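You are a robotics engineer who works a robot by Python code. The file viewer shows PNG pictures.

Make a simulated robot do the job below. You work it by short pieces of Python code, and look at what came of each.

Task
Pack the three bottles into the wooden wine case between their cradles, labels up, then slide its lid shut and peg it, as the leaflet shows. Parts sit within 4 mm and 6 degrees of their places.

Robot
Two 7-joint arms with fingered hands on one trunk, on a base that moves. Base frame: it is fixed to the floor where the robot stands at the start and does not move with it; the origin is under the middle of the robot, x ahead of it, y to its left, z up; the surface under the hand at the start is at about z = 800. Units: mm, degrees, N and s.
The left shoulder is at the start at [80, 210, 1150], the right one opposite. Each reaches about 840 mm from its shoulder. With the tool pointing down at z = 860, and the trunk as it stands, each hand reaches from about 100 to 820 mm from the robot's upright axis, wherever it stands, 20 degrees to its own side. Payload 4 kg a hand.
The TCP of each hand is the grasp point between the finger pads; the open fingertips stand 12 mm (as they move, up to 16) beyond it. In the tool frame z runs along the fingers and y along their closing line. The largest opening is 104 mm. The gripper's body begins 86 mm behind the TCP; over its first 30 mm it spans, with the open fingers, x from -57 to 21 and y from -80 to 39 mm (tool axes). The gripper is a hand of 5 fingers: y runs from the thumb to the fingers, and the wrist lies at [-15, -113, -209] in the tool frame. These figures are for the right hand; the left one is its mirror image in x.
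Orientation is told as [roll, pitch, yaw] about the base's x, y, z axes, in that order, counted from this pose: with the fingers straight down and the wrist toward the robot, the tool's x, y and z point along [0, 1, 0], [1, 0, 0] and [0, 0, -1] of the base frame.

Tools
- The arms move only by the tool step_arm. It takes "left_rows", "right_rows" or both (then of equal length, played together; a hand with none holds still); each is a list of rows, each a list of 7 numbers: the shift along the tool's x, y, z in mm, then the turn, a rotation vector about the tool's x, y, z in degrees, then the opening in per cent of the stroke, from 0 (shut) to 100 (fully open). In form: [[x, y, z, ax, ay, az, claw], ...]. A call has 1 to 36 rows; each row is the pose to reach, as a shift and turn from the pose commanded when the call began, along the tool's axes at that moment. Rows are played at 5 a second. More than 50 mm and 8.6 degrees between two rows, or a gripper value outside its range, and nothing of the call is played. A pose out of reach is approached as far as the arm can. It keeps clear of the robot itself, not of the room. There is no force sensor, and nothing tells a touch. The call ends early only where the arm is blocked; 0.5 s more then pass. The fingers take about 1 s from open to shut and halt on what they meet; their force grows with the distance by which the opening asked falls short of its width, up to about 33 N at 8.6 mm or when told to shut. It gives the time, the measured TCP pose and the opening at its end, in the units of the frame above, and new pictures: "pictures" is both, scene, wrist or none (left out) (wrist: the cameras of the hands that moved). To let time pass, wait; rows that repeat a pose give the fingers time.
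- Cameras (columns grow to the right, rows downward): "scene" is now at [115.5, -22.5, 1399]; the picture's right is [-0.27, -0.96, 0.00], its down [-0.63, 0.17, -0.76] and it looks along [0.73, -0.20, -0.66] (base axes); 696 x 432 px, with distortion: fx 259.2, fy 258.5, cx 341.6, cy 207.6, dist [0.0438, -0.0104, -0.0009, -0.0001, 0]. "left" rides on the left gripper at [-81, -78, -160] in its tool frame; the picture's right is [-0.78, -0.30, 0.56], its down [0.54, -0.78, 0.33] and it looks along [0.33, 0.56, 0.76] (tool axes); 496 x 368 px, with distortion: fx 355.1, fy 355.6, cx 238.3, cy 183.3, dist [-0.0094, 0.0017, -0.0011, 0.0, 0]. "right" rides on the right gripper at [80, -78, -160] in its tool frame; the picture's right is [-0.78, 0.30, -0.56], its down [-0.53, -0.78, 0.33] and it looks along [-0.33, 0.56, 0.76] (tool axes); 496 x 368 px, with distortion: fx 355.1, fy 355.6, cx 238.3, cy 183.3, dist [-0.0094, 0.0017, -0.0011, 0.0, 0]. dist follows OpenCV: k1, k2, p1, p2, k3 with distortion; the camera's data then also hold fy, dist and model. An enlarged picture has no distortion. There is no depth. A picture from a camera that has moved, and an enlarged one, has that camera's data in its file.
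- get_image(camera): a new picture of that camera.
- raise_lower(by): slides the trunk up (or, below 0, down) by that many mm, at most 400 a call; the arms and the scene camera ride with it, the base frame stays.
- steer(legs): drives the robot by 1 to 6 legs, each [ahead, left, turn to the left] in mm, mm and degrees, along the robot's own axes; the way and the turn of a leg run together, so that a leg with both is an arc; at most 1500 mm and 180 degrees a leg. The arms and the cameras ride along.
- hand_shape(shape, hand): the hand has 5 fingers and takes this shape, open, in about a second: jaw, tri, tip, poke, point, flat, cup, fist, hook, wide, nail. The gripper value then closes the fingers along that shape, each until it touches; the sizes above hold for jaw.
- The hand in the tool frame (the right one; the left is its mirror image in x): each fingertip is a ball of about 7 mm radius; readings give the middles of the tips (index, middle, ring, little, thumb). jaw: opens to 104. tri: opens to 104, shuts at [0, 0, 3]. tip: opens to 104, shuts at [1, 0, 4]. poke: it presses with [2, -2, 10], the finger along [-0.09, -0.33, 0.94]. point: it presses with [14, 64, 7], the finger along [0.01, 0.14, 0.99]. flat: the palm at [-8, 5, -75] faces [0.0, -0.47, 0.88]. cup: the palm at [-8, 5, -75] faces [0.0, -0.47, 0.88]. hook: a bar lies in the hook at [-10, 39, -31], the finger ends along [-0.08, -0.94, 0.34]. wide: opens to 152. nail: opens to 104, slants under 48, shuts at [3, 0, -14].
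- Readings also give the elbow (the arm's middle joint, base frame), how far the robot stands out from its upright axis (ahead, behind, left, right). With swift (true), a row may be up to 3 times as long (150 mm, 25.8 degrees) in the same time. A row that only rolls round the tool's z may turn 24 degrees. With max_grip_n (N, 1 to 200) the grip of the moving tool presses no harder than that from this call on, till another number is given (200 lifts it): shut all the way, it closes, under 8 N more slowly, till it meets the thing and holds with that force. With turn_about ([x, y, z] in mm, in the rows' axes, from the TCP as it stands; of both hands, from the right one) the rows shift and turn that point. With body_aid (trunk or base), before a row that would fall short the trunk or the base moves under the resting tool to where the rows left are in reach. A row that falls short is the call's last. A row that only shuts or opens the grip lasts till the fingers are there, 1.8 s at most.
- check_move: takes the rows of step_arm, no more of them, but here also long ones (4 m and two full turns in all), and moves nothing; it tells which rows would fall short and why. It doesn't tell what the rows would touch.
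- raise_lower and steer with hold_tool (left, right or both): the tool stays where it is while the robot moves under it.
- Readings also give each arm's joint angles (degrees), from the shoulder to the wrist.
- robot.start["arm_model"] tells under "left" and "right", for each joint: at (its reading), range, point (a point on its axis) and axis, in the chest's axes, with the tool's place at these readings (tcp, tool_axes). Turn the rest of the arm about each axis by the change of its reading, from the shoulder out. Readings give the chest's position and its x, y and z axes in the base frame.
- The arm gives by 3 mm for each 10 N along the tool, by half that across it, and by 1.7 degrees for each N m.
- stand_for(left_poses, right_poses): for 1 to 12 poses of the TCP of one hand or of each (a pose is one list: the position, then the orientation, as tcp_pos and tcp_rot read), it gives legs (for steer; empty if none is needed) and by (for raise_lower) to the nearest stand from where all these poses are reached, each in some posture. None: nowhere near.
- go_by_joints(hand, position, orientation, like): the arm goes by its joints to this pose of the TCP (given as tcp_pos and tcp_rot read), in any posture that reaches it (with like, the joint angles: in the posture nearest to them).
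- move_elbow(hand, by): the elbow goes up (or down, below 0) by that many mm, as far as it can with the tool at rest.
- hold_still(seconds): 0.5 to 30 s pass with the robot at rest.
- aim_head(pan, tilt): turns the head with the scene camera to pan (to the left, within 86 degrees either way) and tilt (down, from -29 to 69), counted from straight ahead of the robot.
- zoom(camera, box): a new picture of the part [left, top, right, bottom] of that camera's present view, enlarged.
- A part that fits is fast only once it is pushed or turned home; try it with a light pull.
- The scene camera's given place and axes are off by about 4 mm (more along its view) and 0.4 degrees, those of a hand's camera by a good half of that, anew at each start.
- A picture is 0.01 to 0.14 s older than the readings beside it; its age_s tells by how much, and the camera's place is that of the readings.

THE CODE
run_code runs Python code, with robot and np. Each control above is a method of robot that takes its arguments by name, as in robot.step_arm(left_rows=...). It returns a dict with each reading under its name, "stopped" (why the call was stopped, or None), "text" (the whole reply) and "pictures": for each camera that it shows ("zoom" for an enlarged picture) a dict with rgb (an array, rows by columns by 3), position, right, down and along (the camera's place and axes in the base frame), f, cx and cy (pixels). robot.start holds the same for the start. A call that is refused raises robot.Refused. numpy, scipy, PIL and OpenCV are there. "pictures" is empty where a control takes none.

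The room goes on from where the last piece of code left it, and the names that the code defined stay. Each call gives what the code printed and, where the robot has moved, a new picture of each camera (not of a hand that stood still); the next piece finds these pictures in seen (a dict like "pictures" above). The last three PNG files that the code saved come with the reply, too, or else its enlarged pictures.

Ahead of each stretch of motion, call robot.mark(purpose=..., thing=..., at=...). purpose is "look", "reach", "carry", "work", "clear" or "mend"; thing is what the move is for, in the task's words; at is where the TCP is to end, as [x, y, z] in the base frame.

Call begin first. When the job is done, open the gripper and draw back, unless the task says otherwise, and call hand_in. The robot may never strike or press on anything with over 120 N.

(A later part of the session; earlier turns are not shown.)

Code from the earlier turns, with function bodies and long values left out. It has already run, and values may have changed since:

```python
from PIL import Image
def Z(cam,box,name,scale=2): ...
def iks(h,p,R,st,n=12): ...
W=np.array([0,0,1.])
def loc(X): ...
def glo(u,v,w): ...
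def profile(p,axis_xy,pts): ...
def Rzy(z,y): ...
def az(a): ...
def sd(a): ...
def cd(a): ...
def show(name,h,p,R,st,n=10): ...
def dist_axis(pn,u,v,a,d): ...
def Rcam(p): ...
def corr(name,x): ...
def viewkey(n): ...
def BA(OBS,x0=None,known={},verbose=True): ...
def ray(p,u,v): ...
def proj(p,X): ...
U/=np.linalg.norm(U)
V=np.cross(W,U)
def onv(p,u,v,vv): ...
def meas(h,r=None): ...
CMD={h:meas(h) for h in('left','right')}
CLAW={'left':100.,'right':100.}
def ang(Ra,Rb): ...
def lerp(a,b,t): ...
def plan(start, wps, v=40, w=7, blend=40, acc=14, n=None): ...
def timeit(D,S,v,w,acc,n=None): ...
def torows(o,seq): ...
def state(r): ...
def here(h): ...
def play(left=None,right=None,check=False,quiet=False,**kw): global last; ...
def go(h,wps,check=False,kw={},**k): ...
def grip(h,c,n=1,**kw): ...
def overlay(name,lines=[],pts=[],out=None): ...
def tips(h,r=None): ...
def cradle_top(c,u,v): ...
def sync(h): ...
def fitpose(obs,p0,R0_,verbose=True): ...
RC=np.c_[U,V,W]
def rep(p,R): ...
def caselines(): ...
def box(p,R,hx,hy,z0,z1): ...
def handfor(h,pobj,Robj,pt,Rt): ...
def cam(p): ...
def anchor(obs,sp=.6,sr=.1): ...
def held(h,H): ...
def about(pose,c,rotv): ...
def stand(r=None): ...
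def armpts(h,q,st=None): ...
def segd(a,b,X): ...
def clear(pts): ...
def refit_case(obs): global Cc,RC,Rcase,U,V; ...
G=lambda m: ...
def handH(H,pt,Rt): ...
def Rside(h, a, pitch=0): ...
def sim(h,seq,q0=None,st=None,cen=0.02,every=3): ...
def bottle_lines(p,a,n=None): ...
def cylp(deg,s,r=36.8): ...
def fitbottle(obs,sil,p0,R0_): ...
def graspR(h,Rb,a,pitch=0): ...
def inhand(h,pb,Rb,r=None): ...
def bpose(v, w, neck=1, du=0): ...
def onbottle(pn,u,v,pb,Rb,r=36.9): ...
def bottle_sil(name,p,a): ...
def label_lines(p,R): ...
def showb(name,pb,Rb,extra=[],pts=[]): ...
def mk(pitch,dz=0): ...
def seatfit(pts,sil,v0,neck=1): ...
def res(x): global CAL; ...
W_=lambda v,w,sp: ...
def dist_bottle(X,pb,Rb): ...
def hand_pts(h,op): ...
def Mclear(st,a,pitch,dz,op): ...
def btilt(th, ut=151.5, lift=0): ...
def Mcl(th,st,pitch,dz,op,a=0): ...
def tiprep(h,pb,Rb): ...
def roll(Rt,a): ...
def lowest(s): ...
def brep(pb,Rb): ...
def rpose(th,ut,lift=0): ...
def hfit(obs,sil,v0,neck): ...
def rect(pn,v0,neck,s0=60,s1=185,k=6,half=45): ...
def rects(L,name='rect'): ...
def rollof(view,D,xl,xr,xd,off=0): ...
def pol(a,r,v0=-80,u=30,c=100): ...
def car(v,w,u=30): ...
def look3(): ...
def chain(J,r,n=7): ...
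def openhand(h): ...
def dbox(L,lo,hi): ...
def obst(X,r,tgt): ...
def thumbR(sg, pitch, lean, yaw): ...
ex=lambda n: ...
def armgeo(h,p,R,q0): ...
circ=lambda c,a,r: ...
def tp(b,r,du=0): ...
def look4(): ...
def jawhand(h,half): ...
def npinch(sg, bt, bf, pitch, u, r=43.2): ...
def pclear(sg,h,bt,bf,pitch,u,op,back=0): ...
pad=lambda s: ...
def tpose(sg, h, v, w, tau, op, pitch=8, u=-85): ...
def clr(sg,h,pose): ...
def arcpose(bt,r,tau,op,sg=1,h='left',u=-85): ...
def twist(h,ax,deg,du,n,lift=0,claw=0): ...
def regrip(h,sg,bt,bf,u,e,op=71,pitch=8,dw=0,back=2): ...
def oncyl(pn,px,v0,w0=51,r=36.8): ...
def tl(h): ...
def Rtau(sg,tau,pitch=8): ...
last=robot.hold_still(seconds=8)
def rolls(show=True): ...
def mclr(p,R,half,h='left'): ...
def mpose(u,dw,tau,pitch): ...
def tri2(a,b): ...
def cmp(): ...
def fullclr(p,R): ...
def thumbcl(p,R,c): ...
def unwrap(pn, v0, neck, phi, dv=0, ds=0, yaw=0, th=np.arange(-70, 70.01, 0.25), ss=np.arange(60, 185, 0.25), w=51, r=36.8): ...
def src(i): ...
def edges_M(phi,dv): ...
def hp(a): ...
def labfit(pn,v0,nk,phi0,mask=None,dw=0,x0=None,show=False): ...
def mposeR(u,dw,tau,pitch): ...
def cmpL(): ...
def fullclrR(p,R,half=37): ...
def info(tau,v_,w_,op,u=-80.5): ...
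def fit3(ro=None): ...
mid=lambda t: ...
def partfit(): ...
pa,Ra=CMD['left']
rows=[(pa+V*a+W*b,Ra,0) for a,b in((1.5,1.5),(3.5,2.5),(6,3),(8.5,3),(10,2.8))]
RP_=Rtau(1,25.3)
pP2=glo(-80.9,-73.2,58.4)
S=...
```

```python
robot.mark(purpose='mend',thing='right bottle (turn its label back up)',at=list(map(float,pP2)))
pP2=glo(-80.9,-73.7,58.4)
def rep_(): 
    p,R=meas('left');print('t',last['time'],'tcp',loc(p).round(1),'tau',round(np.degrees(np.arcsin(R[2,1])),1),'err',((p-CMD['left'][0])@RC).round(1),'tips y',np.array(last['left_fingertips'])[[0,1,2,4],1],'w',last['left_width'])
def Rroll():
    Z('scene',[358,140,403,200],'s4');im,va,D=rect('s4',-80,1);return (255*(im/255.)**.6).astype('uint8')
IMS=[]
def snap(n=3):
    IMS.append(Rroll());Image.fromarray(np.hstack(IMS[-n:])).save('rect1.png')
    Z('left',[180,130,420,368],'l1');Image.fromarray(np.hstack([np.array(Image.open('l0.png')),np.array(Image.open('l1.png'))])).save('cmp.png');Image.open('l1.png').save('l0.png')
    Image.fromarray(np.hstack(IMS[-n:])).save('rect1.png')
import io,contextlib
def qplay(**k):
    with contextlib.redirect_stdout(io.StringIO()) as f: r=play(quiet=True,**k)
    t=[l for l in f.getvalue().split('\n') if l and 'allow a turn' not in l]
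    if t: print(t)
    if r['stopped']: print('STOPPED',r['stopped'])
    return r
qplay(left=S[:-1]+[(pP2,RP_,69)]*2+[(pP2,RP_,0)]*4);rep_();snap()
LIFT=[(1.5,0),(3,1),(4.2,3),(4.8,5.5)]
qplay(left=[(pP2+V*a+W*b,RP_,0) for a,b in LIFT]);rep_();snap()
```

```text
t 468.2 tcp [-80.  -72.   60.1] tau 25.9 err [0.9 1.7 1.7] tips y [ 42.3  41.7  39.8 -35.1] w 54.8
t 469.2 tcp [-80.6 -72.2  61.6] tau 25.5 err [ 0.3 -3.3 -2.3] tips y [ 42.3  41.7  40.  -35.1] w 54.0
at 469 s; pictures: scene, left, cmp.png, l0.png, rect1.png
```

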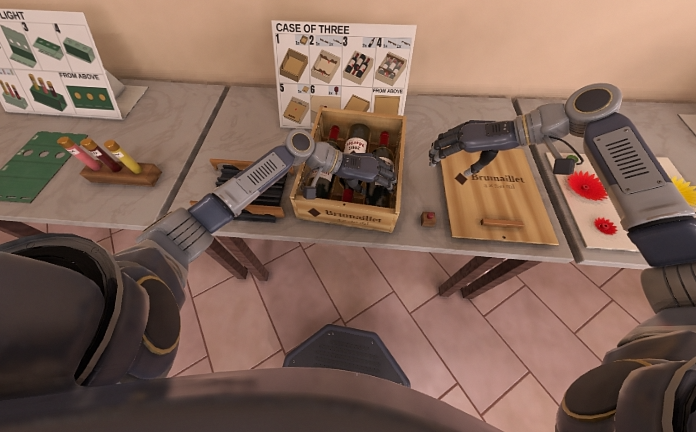

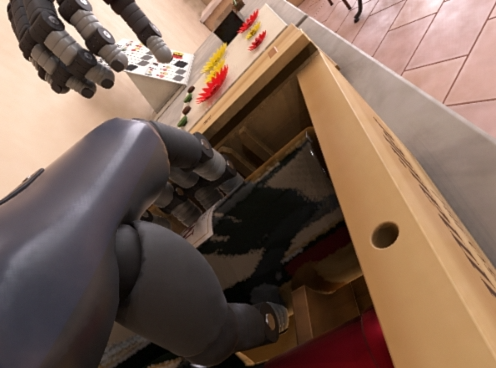

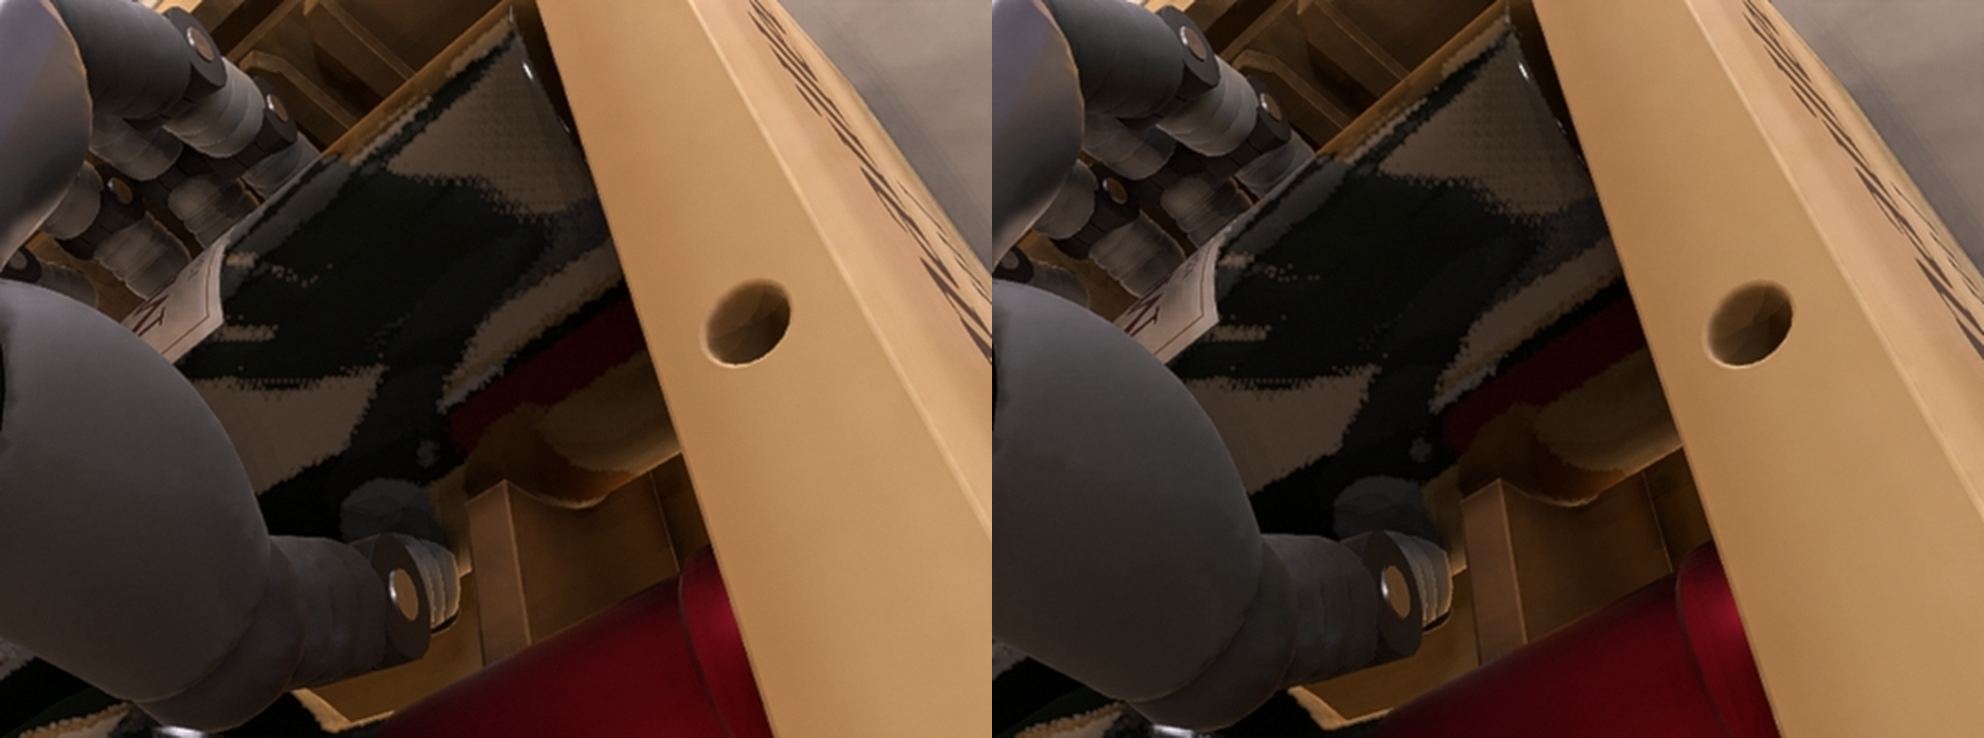

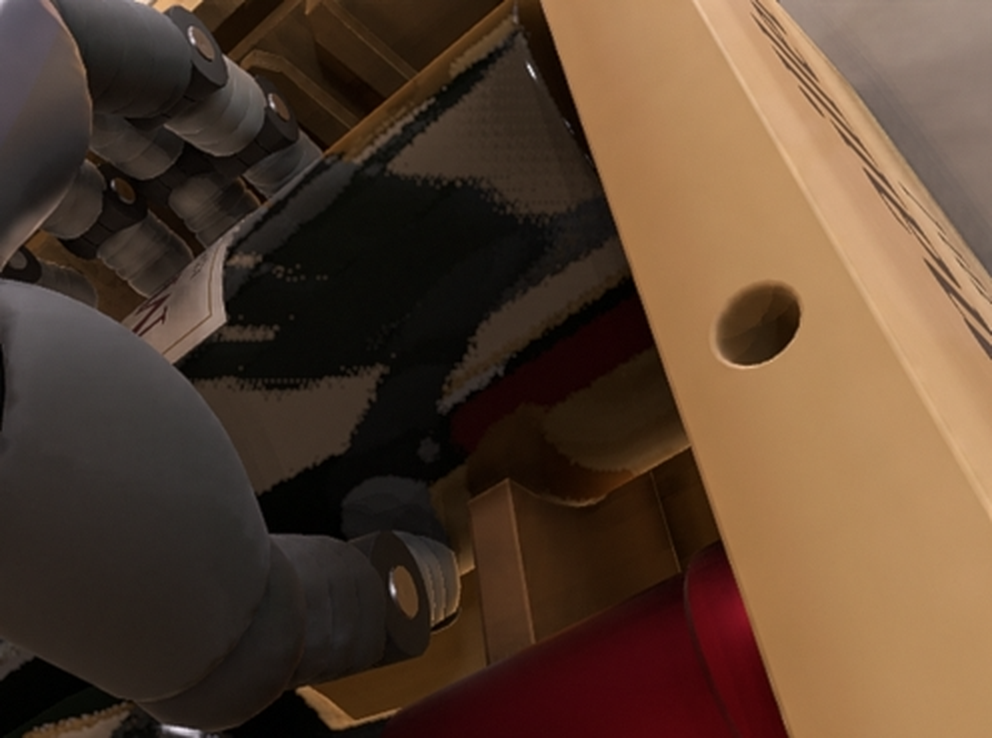

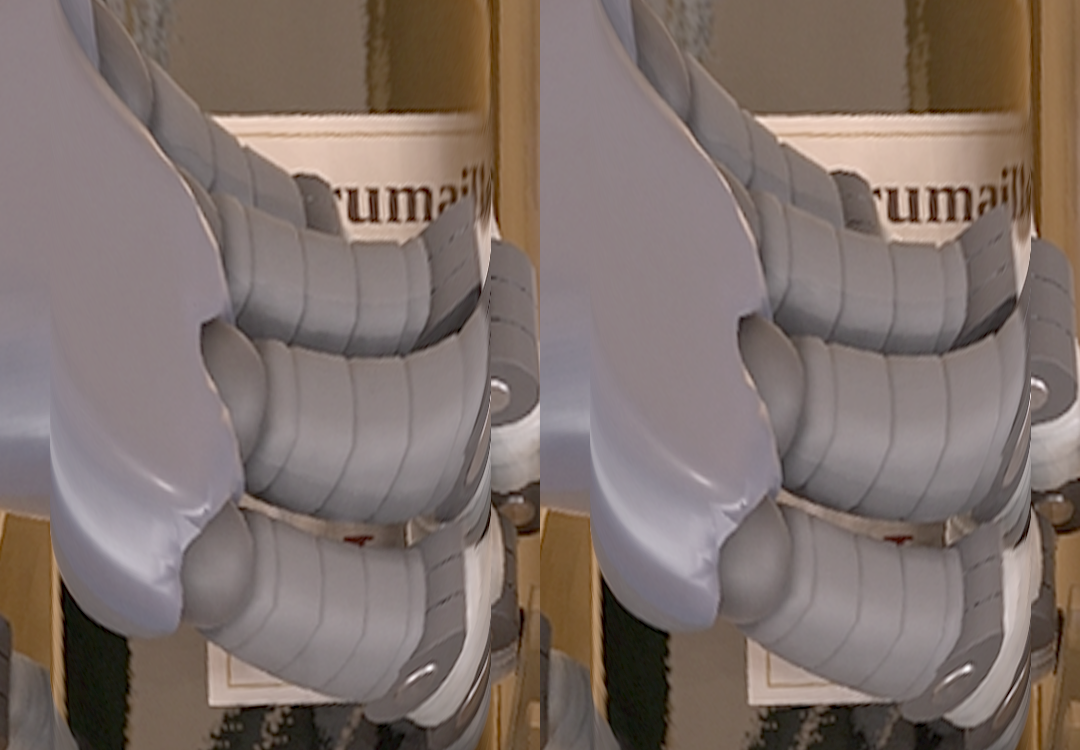

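```python
pa,Ra=CMD['left']
qplay(left=[(pa+W*2.5+V*.3,Ra,0),(pa+W*5+V*.5,Ra,0)]);rep_();snap()
```

```text
t 469.8 tcp [-80.7 -71.2  60.4] tau 25.0 err [ 0.2 -2.8 -8.5] tips y [ 42.3  41.7  40.  -34.3] w 53.7
at 470 s; pictures: scene, cmp.png, l0.png, rect1.png
```

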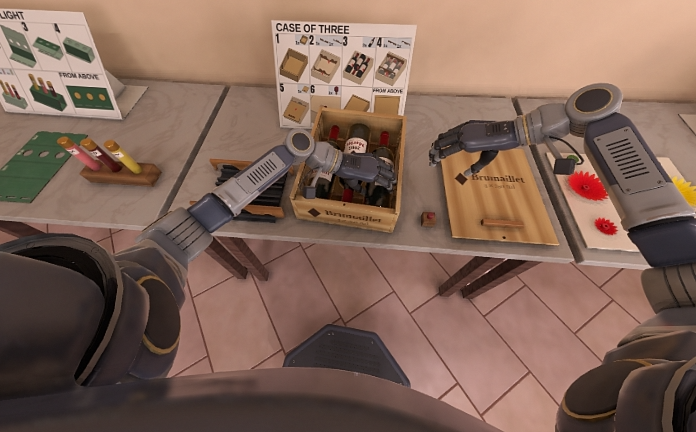

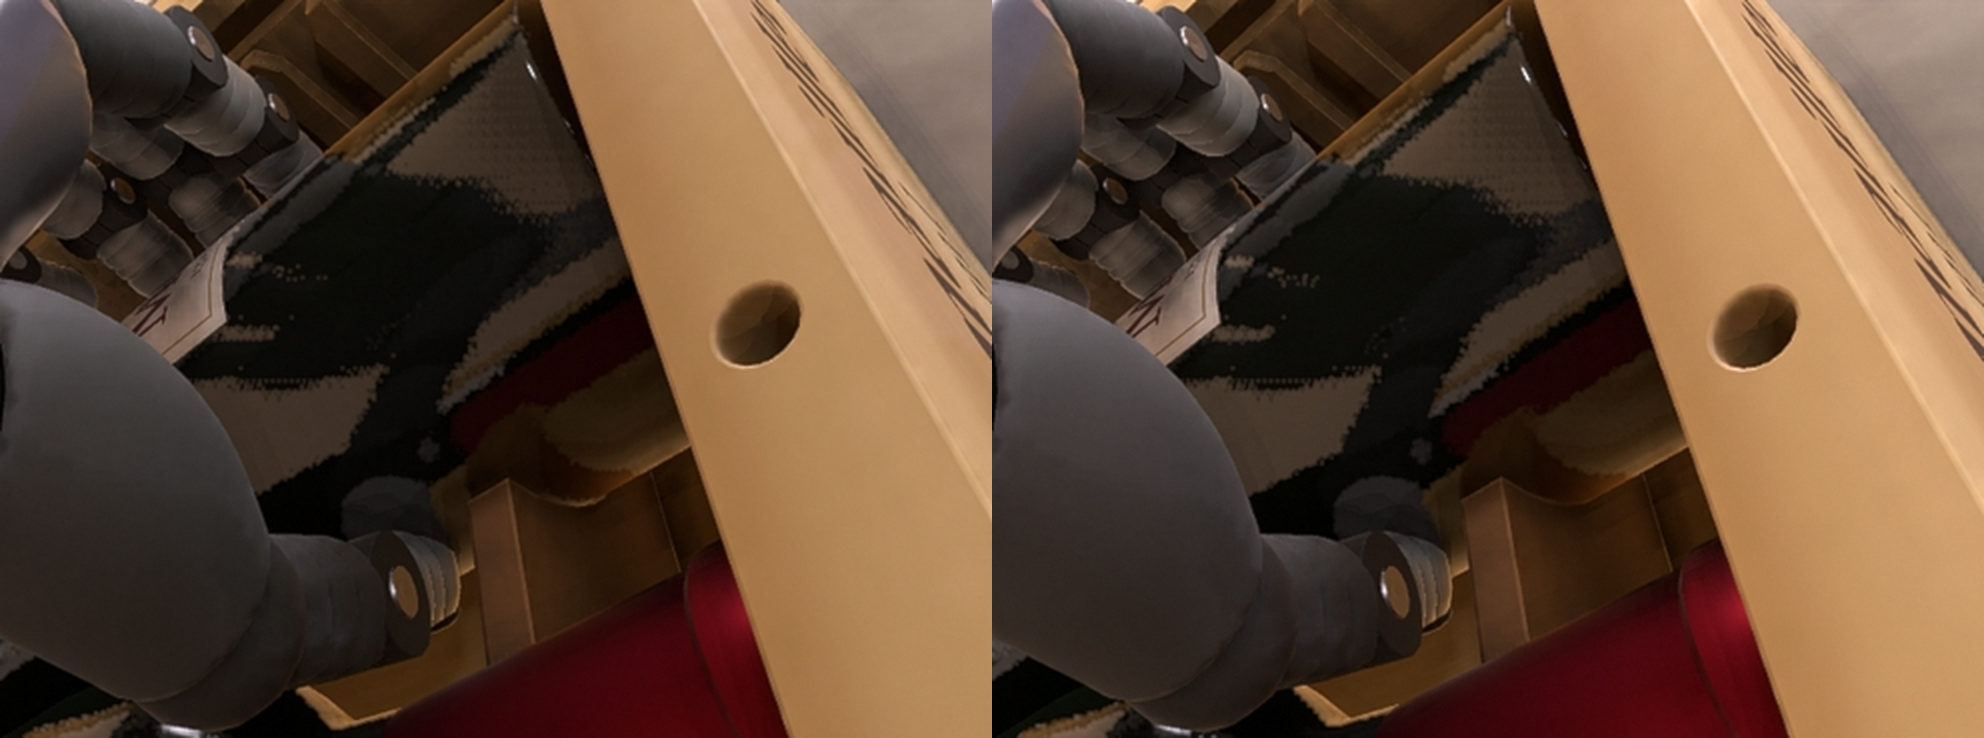

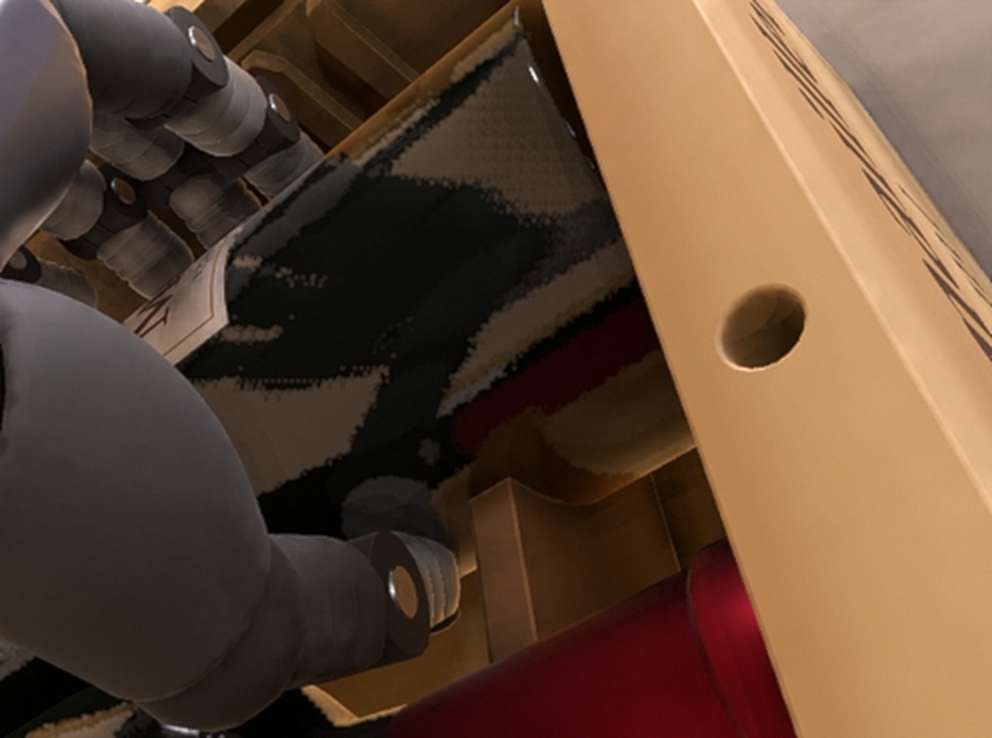

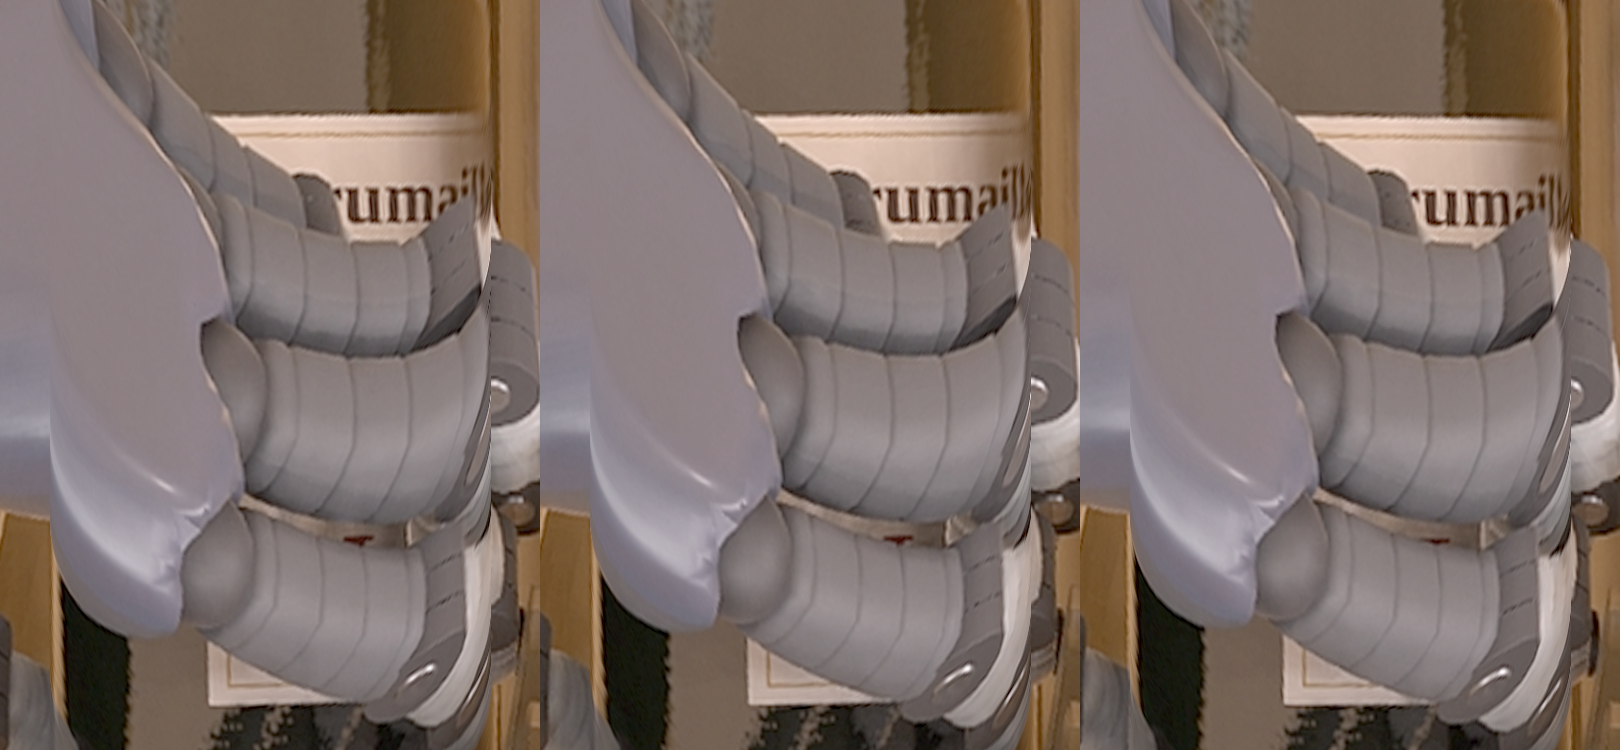

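```python
def rollup(h,sg,deg,n,ax,lift,relax):
    pa,Ra=CMD[h];rows=[]
    for i in range(1,n+1):
        t=i/n;t=.6*t+.4*(3*t*t-2*t**3);p,R=about((pa,Ra),ax,-sg*U*deg*t);rows.append((p+W*lift*min(1,i/3)-sg*V*relax*min(1,i/(n-2)),R,0))
    return rows
qplay(left=rollup('left',1,12,7,glo(0,-75,58.8),2.2,2.5));rep_();snap()
pm,Rm=meas('left')
for d in(0,2,3,4,5):print(d,fullclr(pm-W*d,Rm))
```

```text
t 471.6 tcp [-80.7 -71.6  64.8] tau 36.8 err [ 0.2 -2.7 -4.7] tips y [ 39.   40.5  37.2 -35.6] w 52.1
0 {'M': [1.8, 27.7, 84.7], 'L': 20, 'front': 18, 'side': 4}
2 {'M': [0.6, 25.9, 83.3], 'L': 18, 'front': 16, 'side': 2}
3 {'M': [-0.1, 25.0, 82.7], 'L': 17, 'front': 15, 'side': 1}
4 {'M': [-0.7, 24.0, 82.0], 'L': 16, 'front': 14, 'side': 0}
5 {'M': [-1.3, 23.1, 81.3], 'L': 15, 'front': 14, 'side': -1}
at 472 s; pictures: scene, left, cmp.png, l0.png, rect1.png
```

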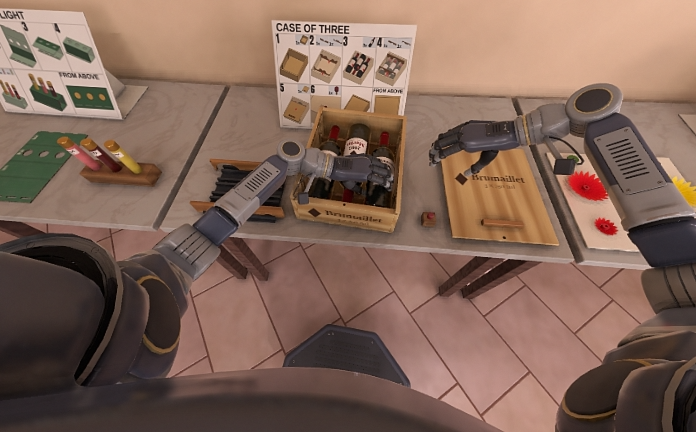

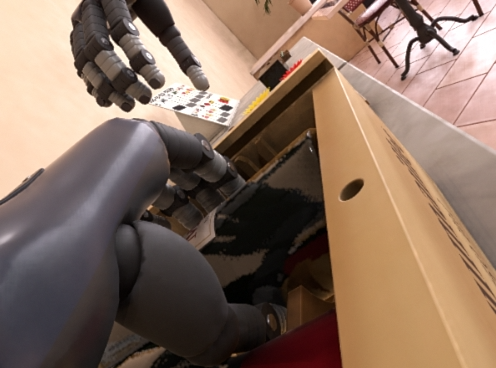

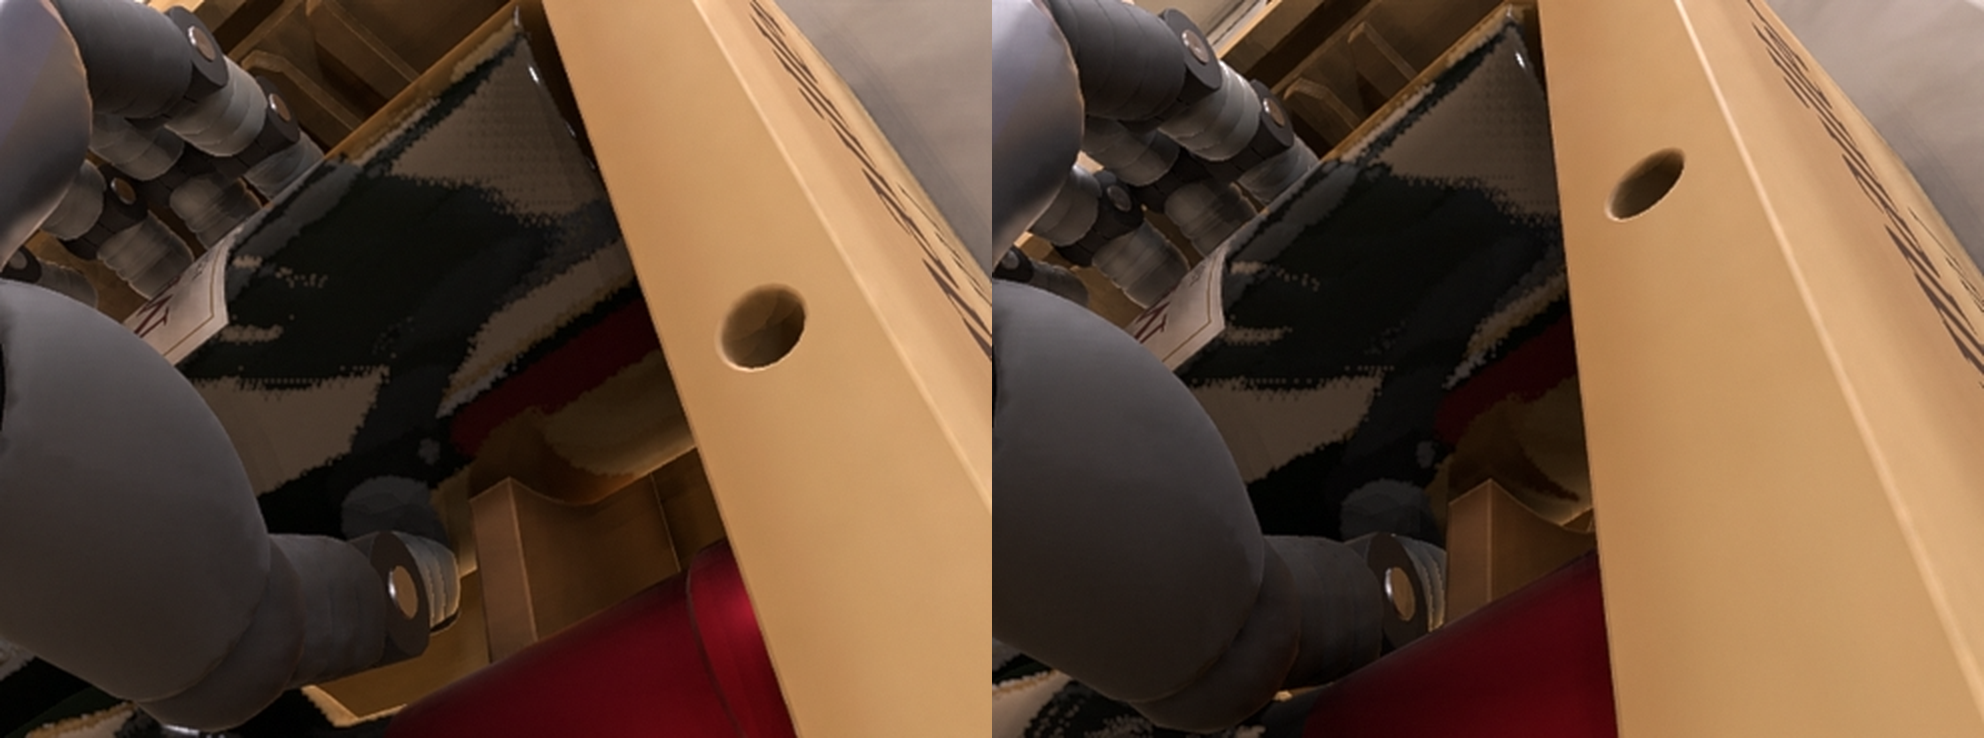

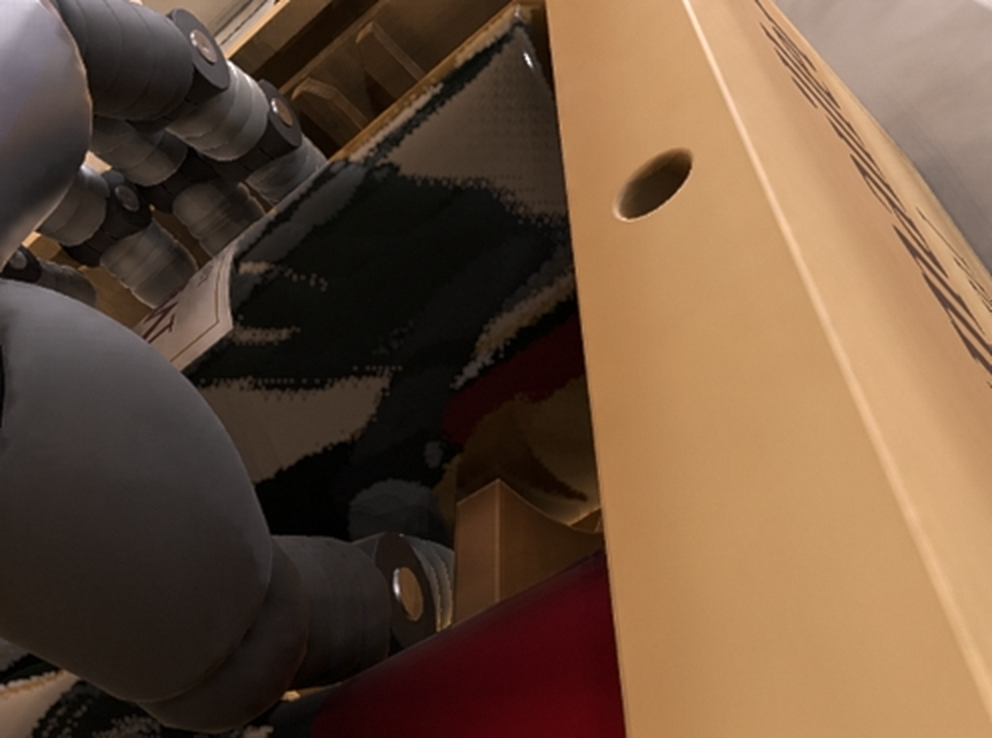

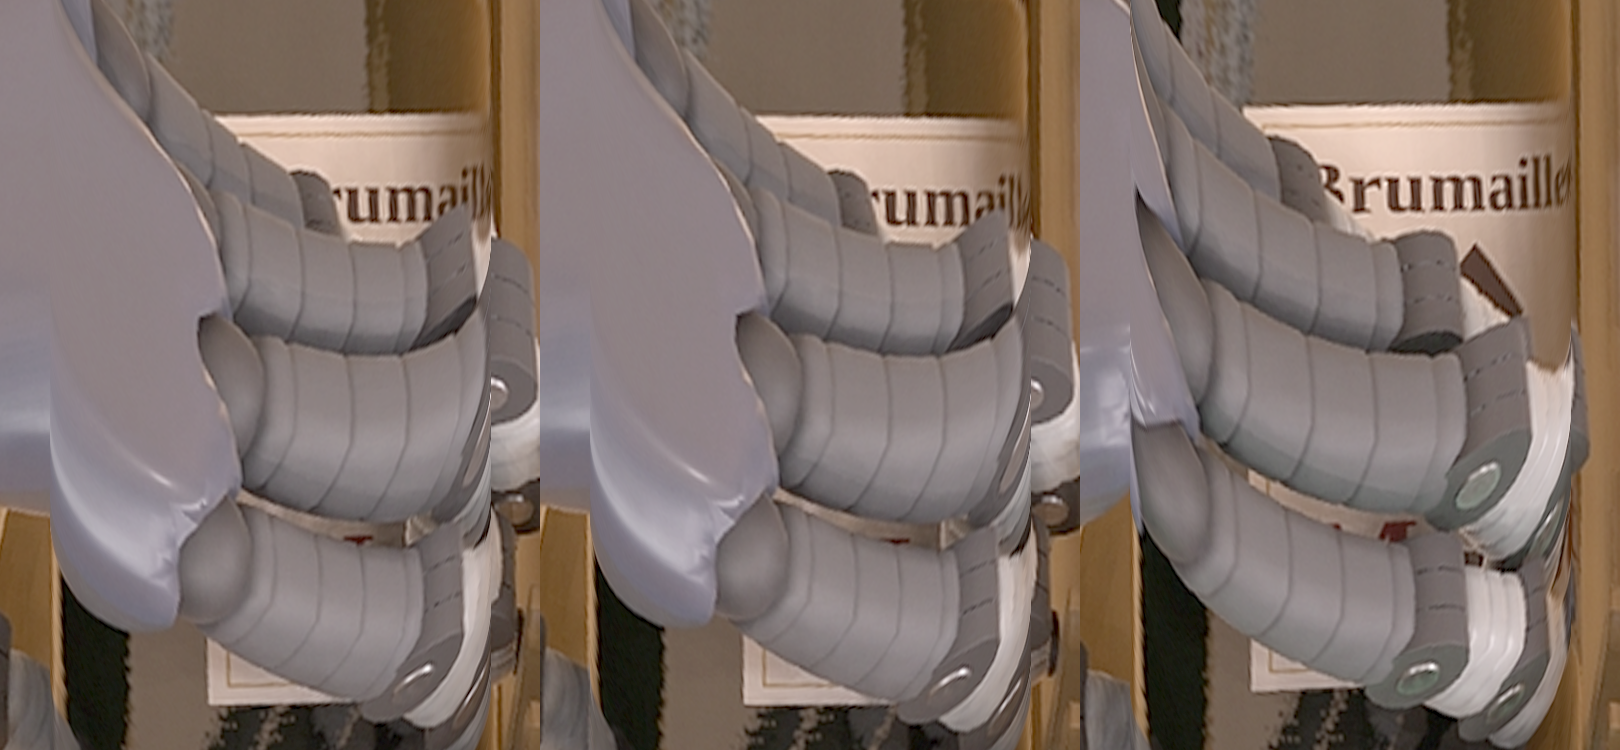

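```python
def relrows(h,sg,down=5.2):
    pa,Ra=CMD[h];y=Ra[:,1];z=Ra[:,2];pb=pa-W*down
    return [(pa-W*down*.55,Ra,0),(pb,Ra,0),(pb+y*1.5,Ra,66),(pb+y*4,Ra,72)]
def backrows(h,sg,pG,RG,u=-80.9):
    return [(glo(u,-sg*v_,w_),Rtau(sg,tau),op) for tau,v_,w_,op in((33.5,72.3,65.5,73),(29.5,72.6,62.8,71.5),(26.3,73.2,59.8,69.5))]+[(pG,RG,69)]*2
LIFT=[(1.5,0),(3,1),(4.2,3),(4.8,5.5),(5.1,8),(5.3,10.5)]
qplay(left=relrows('left',1)+backrows('left',1,pP2,RP_)+[(pP2,RP_,0)]*4);rep_();snap()
qplay(left=[(pP2+V*a+W*b,RP_,0) for a,b in LIFT]);rep_();snap()
```

```text
t 474.7 tcp [-78.6 -73.   59.2] tau 25.5 err [2.3 0.7 0.8] tips y [ 39.   40.5  38.4 -36.9] w 54.4
t 476.2 tcp [-80.6 -71.6  60.7] tau 24.8 err [ 0.3 -3.2 -8.2] tips y [ 39.   40.1  38.4 -36.9] w 53.2
at 476 s; pictures: scene, left, cmp.png, l0.png, rect1.png
```

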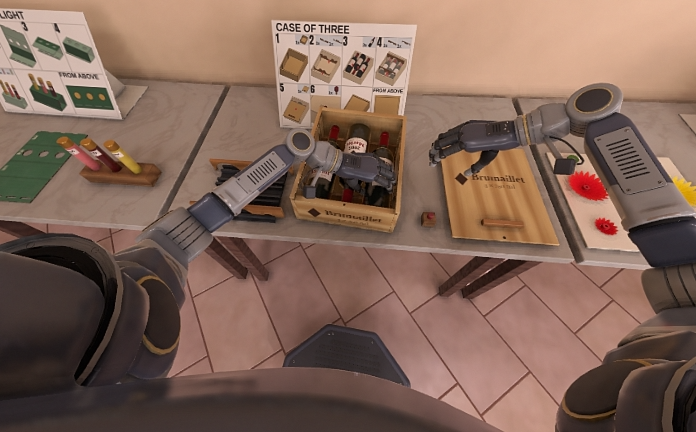

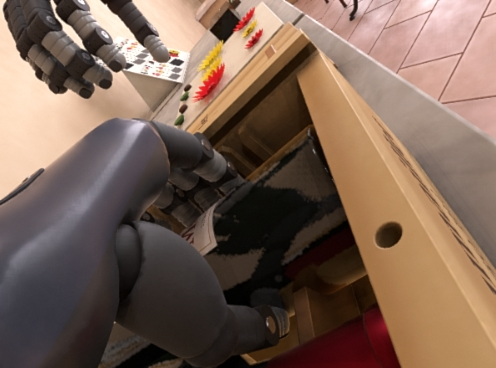

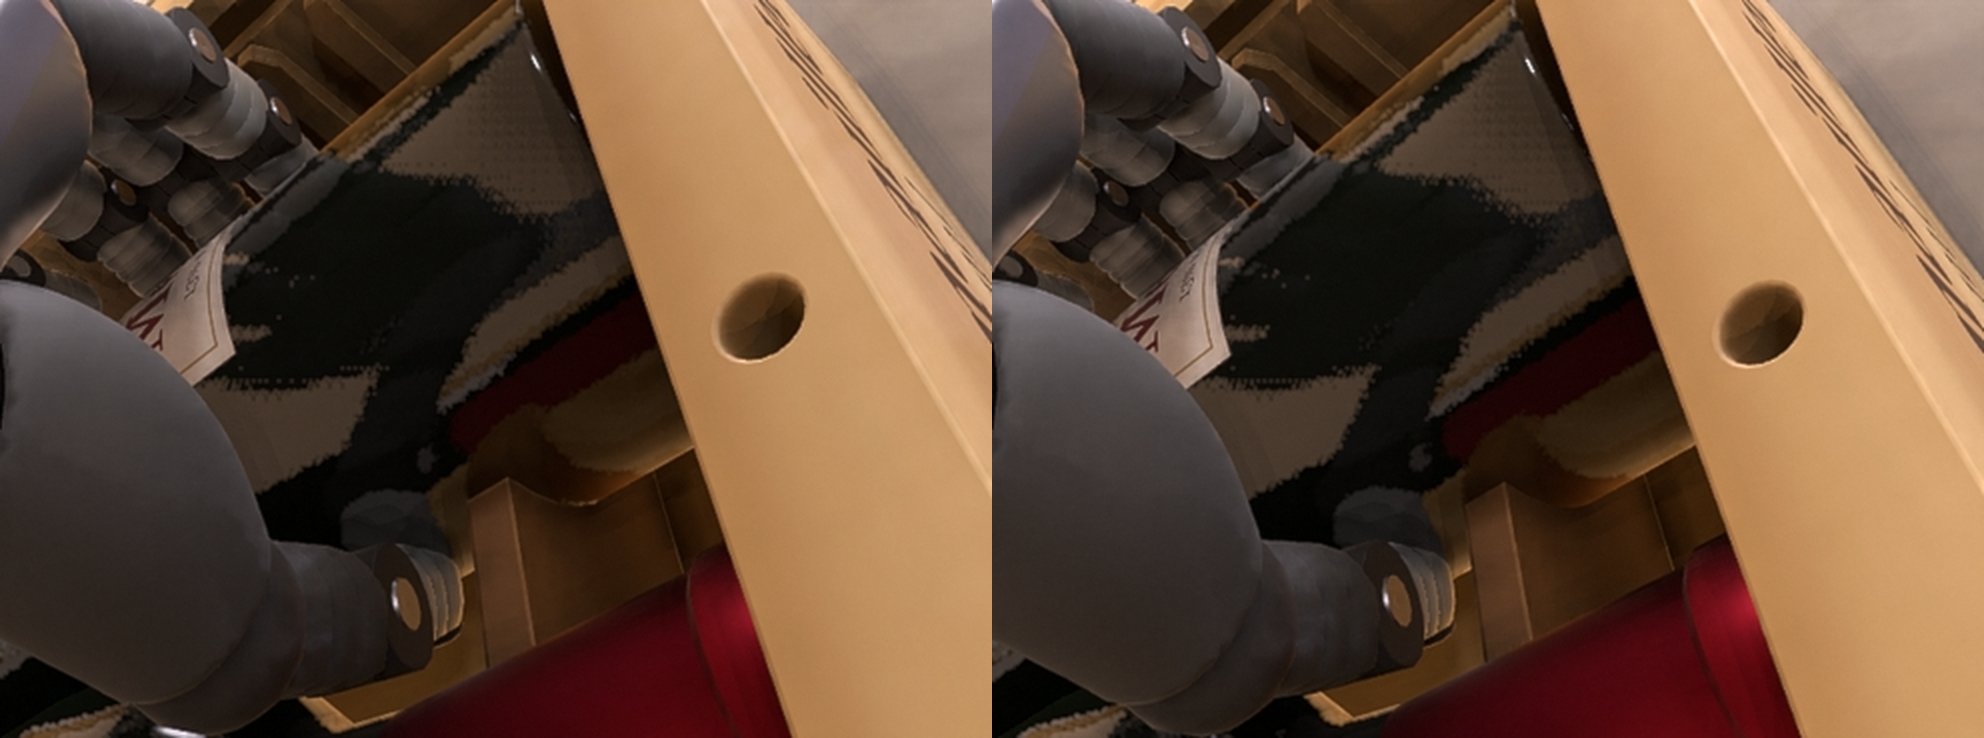

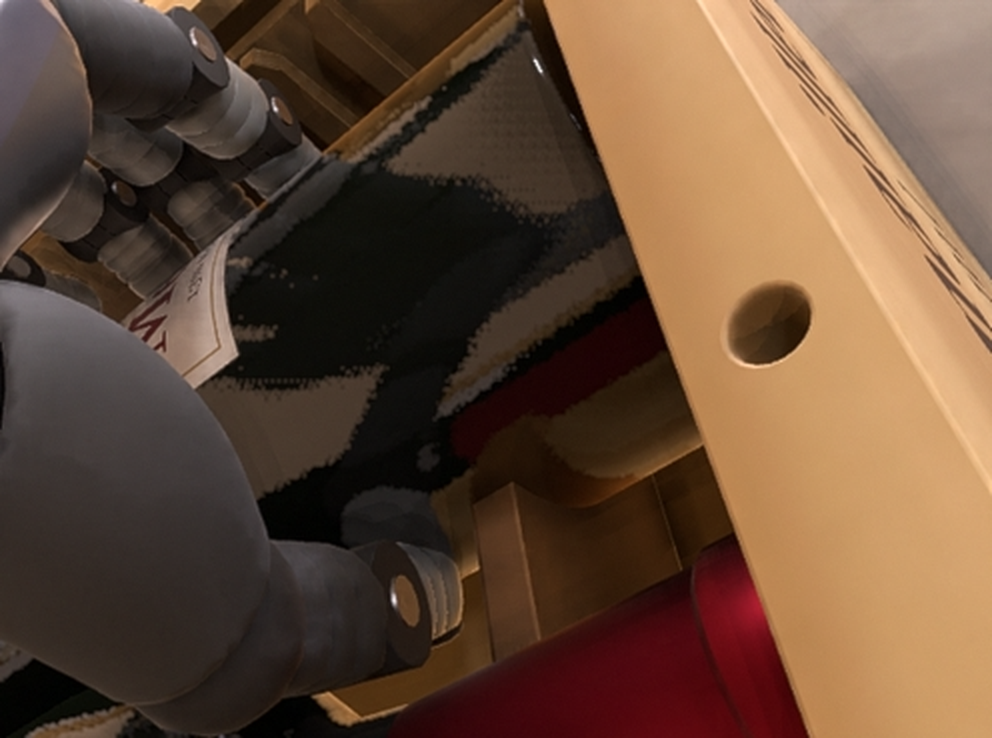

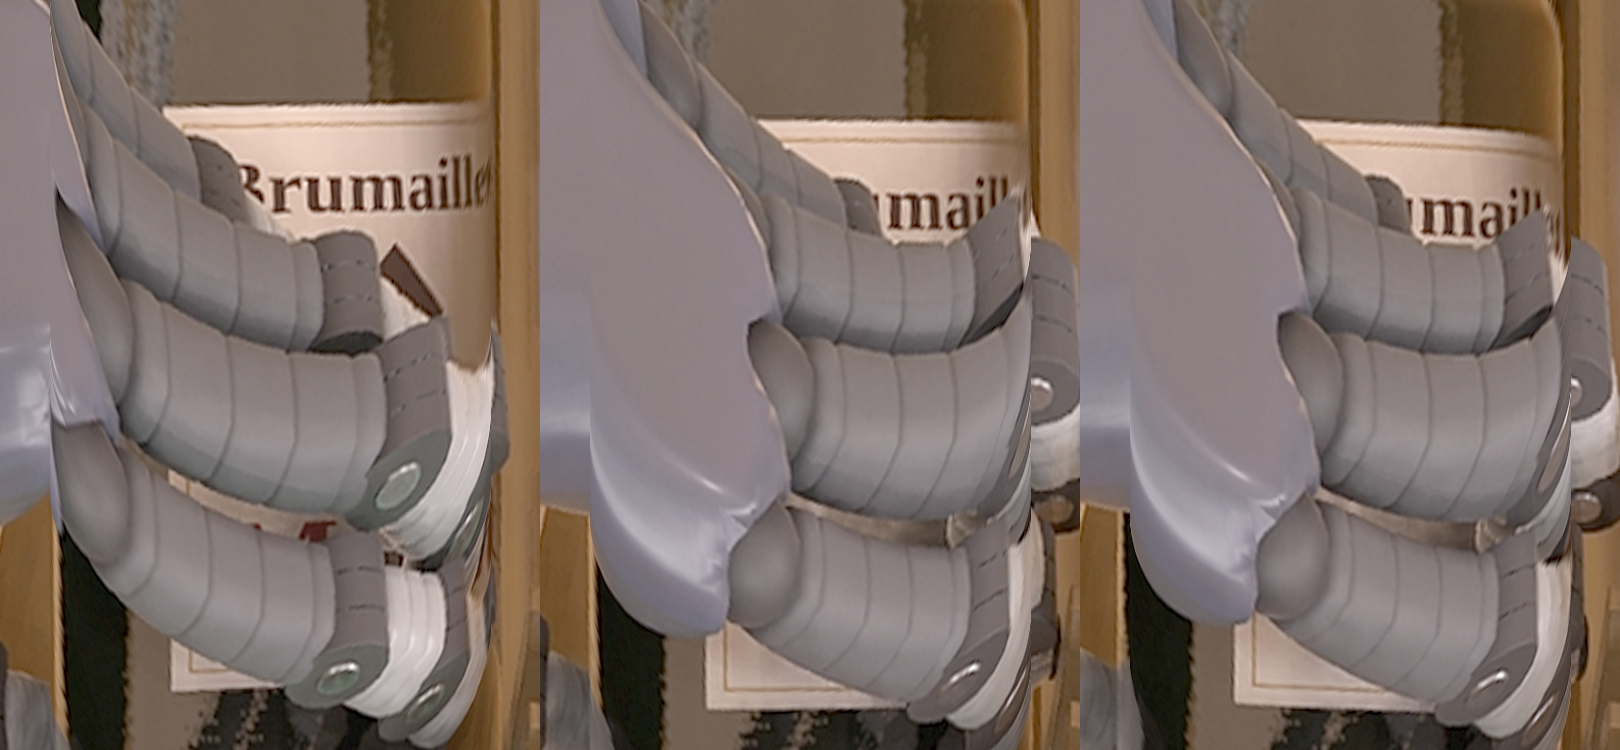

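```python
import inspect
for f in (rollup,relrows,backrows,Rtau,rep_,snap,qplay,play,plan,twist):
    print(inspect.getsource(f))
print(LIFT,pP2,CLAW)
print(state())
```

```text
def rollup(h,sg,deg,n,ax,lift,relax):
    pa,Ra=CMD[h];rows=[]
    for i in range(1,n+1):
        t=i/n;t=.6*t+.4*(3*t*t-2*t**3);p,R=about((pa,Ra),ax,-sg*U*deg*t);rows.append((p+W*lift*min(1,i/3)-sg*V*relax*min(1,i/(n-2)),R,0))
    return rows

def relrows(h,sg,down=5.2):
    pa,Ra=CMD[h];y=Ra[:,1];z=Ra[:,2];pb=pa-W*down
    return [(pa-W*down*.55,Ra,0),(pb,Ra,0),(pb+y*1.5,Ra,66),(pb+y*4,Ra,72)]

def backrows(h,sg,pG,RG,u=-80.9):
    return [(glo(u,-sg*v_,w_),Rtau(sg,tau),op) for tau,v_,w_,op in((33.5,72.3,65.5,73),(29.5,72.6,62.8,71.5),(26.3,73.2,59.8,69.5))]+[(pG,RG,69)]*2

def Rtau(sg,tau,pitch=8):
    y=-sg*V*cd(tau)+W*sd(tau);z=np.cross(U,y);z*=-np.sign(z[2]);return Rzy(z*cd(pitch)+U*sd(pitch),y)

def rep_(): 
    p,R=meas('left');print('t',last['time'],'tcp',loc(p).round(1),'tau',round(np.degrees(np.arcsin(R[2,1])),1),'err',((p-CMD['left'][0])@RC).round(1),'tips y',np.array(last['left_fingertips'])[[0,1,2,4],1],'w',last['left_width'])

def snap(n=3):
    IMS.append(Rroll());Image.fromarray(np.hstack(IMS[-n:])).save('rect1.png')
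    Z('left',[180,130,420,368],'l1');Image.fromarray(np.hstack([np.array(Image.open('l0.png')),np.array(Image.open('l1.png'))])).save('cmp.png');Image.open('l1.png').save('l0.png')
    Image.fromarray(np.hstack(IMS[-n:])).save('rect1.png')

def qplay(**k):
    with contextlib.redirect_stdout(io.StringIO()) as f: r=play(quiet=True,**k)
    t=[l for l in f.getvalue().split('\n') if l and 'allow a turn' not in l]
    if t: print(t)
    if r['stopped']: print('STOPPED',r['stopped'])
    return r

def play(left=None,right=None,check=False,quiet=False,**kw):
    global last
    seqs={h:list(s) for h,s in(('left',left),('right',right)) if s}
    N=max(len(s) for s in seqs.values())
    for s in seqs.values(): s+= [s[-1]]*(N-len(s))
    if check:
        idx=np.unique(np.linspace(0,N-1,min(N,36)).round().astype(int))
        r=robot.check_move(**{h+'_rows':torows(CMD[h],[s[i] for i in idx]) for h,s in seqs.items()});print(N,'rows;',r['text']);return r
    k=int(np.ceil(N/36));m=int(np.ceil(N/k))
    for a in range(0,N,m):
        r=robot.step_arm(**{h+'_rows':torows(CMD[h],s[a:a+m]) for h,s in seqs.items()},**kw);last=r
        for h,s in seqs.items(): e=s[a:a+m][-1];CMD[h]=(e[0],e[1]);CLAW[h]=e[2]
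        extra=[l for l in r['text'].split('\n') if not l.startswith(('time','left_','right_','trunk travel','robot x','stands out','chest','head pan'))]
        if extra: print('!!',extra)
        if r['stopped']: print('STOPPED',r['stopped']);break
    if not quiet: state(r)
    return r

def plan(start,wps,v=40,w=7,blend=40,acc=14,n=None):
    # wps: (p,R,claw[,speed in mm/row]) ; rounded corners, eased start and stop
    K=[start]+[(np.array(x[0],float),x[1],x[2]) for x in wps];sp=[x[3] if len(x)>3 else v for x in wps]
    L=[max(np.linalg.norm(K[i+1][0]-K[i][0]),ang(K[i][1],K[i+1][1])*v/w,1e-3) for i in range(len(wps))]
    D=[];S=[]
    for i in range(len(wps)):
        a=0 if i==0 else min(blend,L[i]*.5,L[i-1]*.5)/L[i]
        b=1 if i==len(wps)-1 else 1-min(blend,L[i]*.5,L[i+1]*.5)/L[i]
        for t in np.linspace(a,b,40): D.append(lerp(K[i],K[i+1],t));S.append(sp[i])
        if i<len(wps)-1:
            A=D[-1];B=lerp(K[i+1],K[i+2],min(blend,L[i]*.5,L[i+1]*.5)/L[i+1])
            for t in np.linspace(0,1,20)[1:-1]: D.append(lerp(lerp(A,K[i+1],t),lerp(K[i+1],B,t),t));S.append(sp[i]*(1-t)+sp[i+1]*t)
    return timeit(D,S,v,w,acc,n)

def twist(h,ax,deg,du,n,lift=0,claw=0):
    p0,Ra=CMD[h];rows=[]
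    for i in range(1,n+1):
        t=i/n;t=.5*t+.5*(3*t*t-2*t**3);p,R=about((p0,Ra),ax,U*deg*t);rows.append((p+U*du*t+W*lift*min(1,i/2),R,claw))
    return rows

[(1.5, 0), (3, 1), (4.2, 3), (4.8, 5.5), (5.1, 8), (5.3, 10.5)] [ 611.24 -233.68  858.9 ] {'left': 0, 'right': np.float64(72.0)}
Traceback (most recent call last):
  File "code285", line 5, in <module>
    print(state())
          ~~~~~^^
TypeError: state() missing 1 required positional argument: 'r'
at 476 s; pictures: none, as the robot has not moved
```

```python
robot.mark(purpose="work",thing="right-hand bottle: roll its label up",at=list(map(float,glo(-80.9,-72,70))))
qplay(left=rollup('left',1,12,7,glo(0,-75,58.8),2.2,2.5));rep_();snap()
```

```text
t 478.0 tcp [-80.4 -71.3  66.2] tau 36.7 err [ 0.5 -2.4 -3.3] tips y [ 39.   38.4  38.  -37.7] w 52.2
at 478 s; pictures: scene, left, cmp.png, l0.png, rect1.png
```

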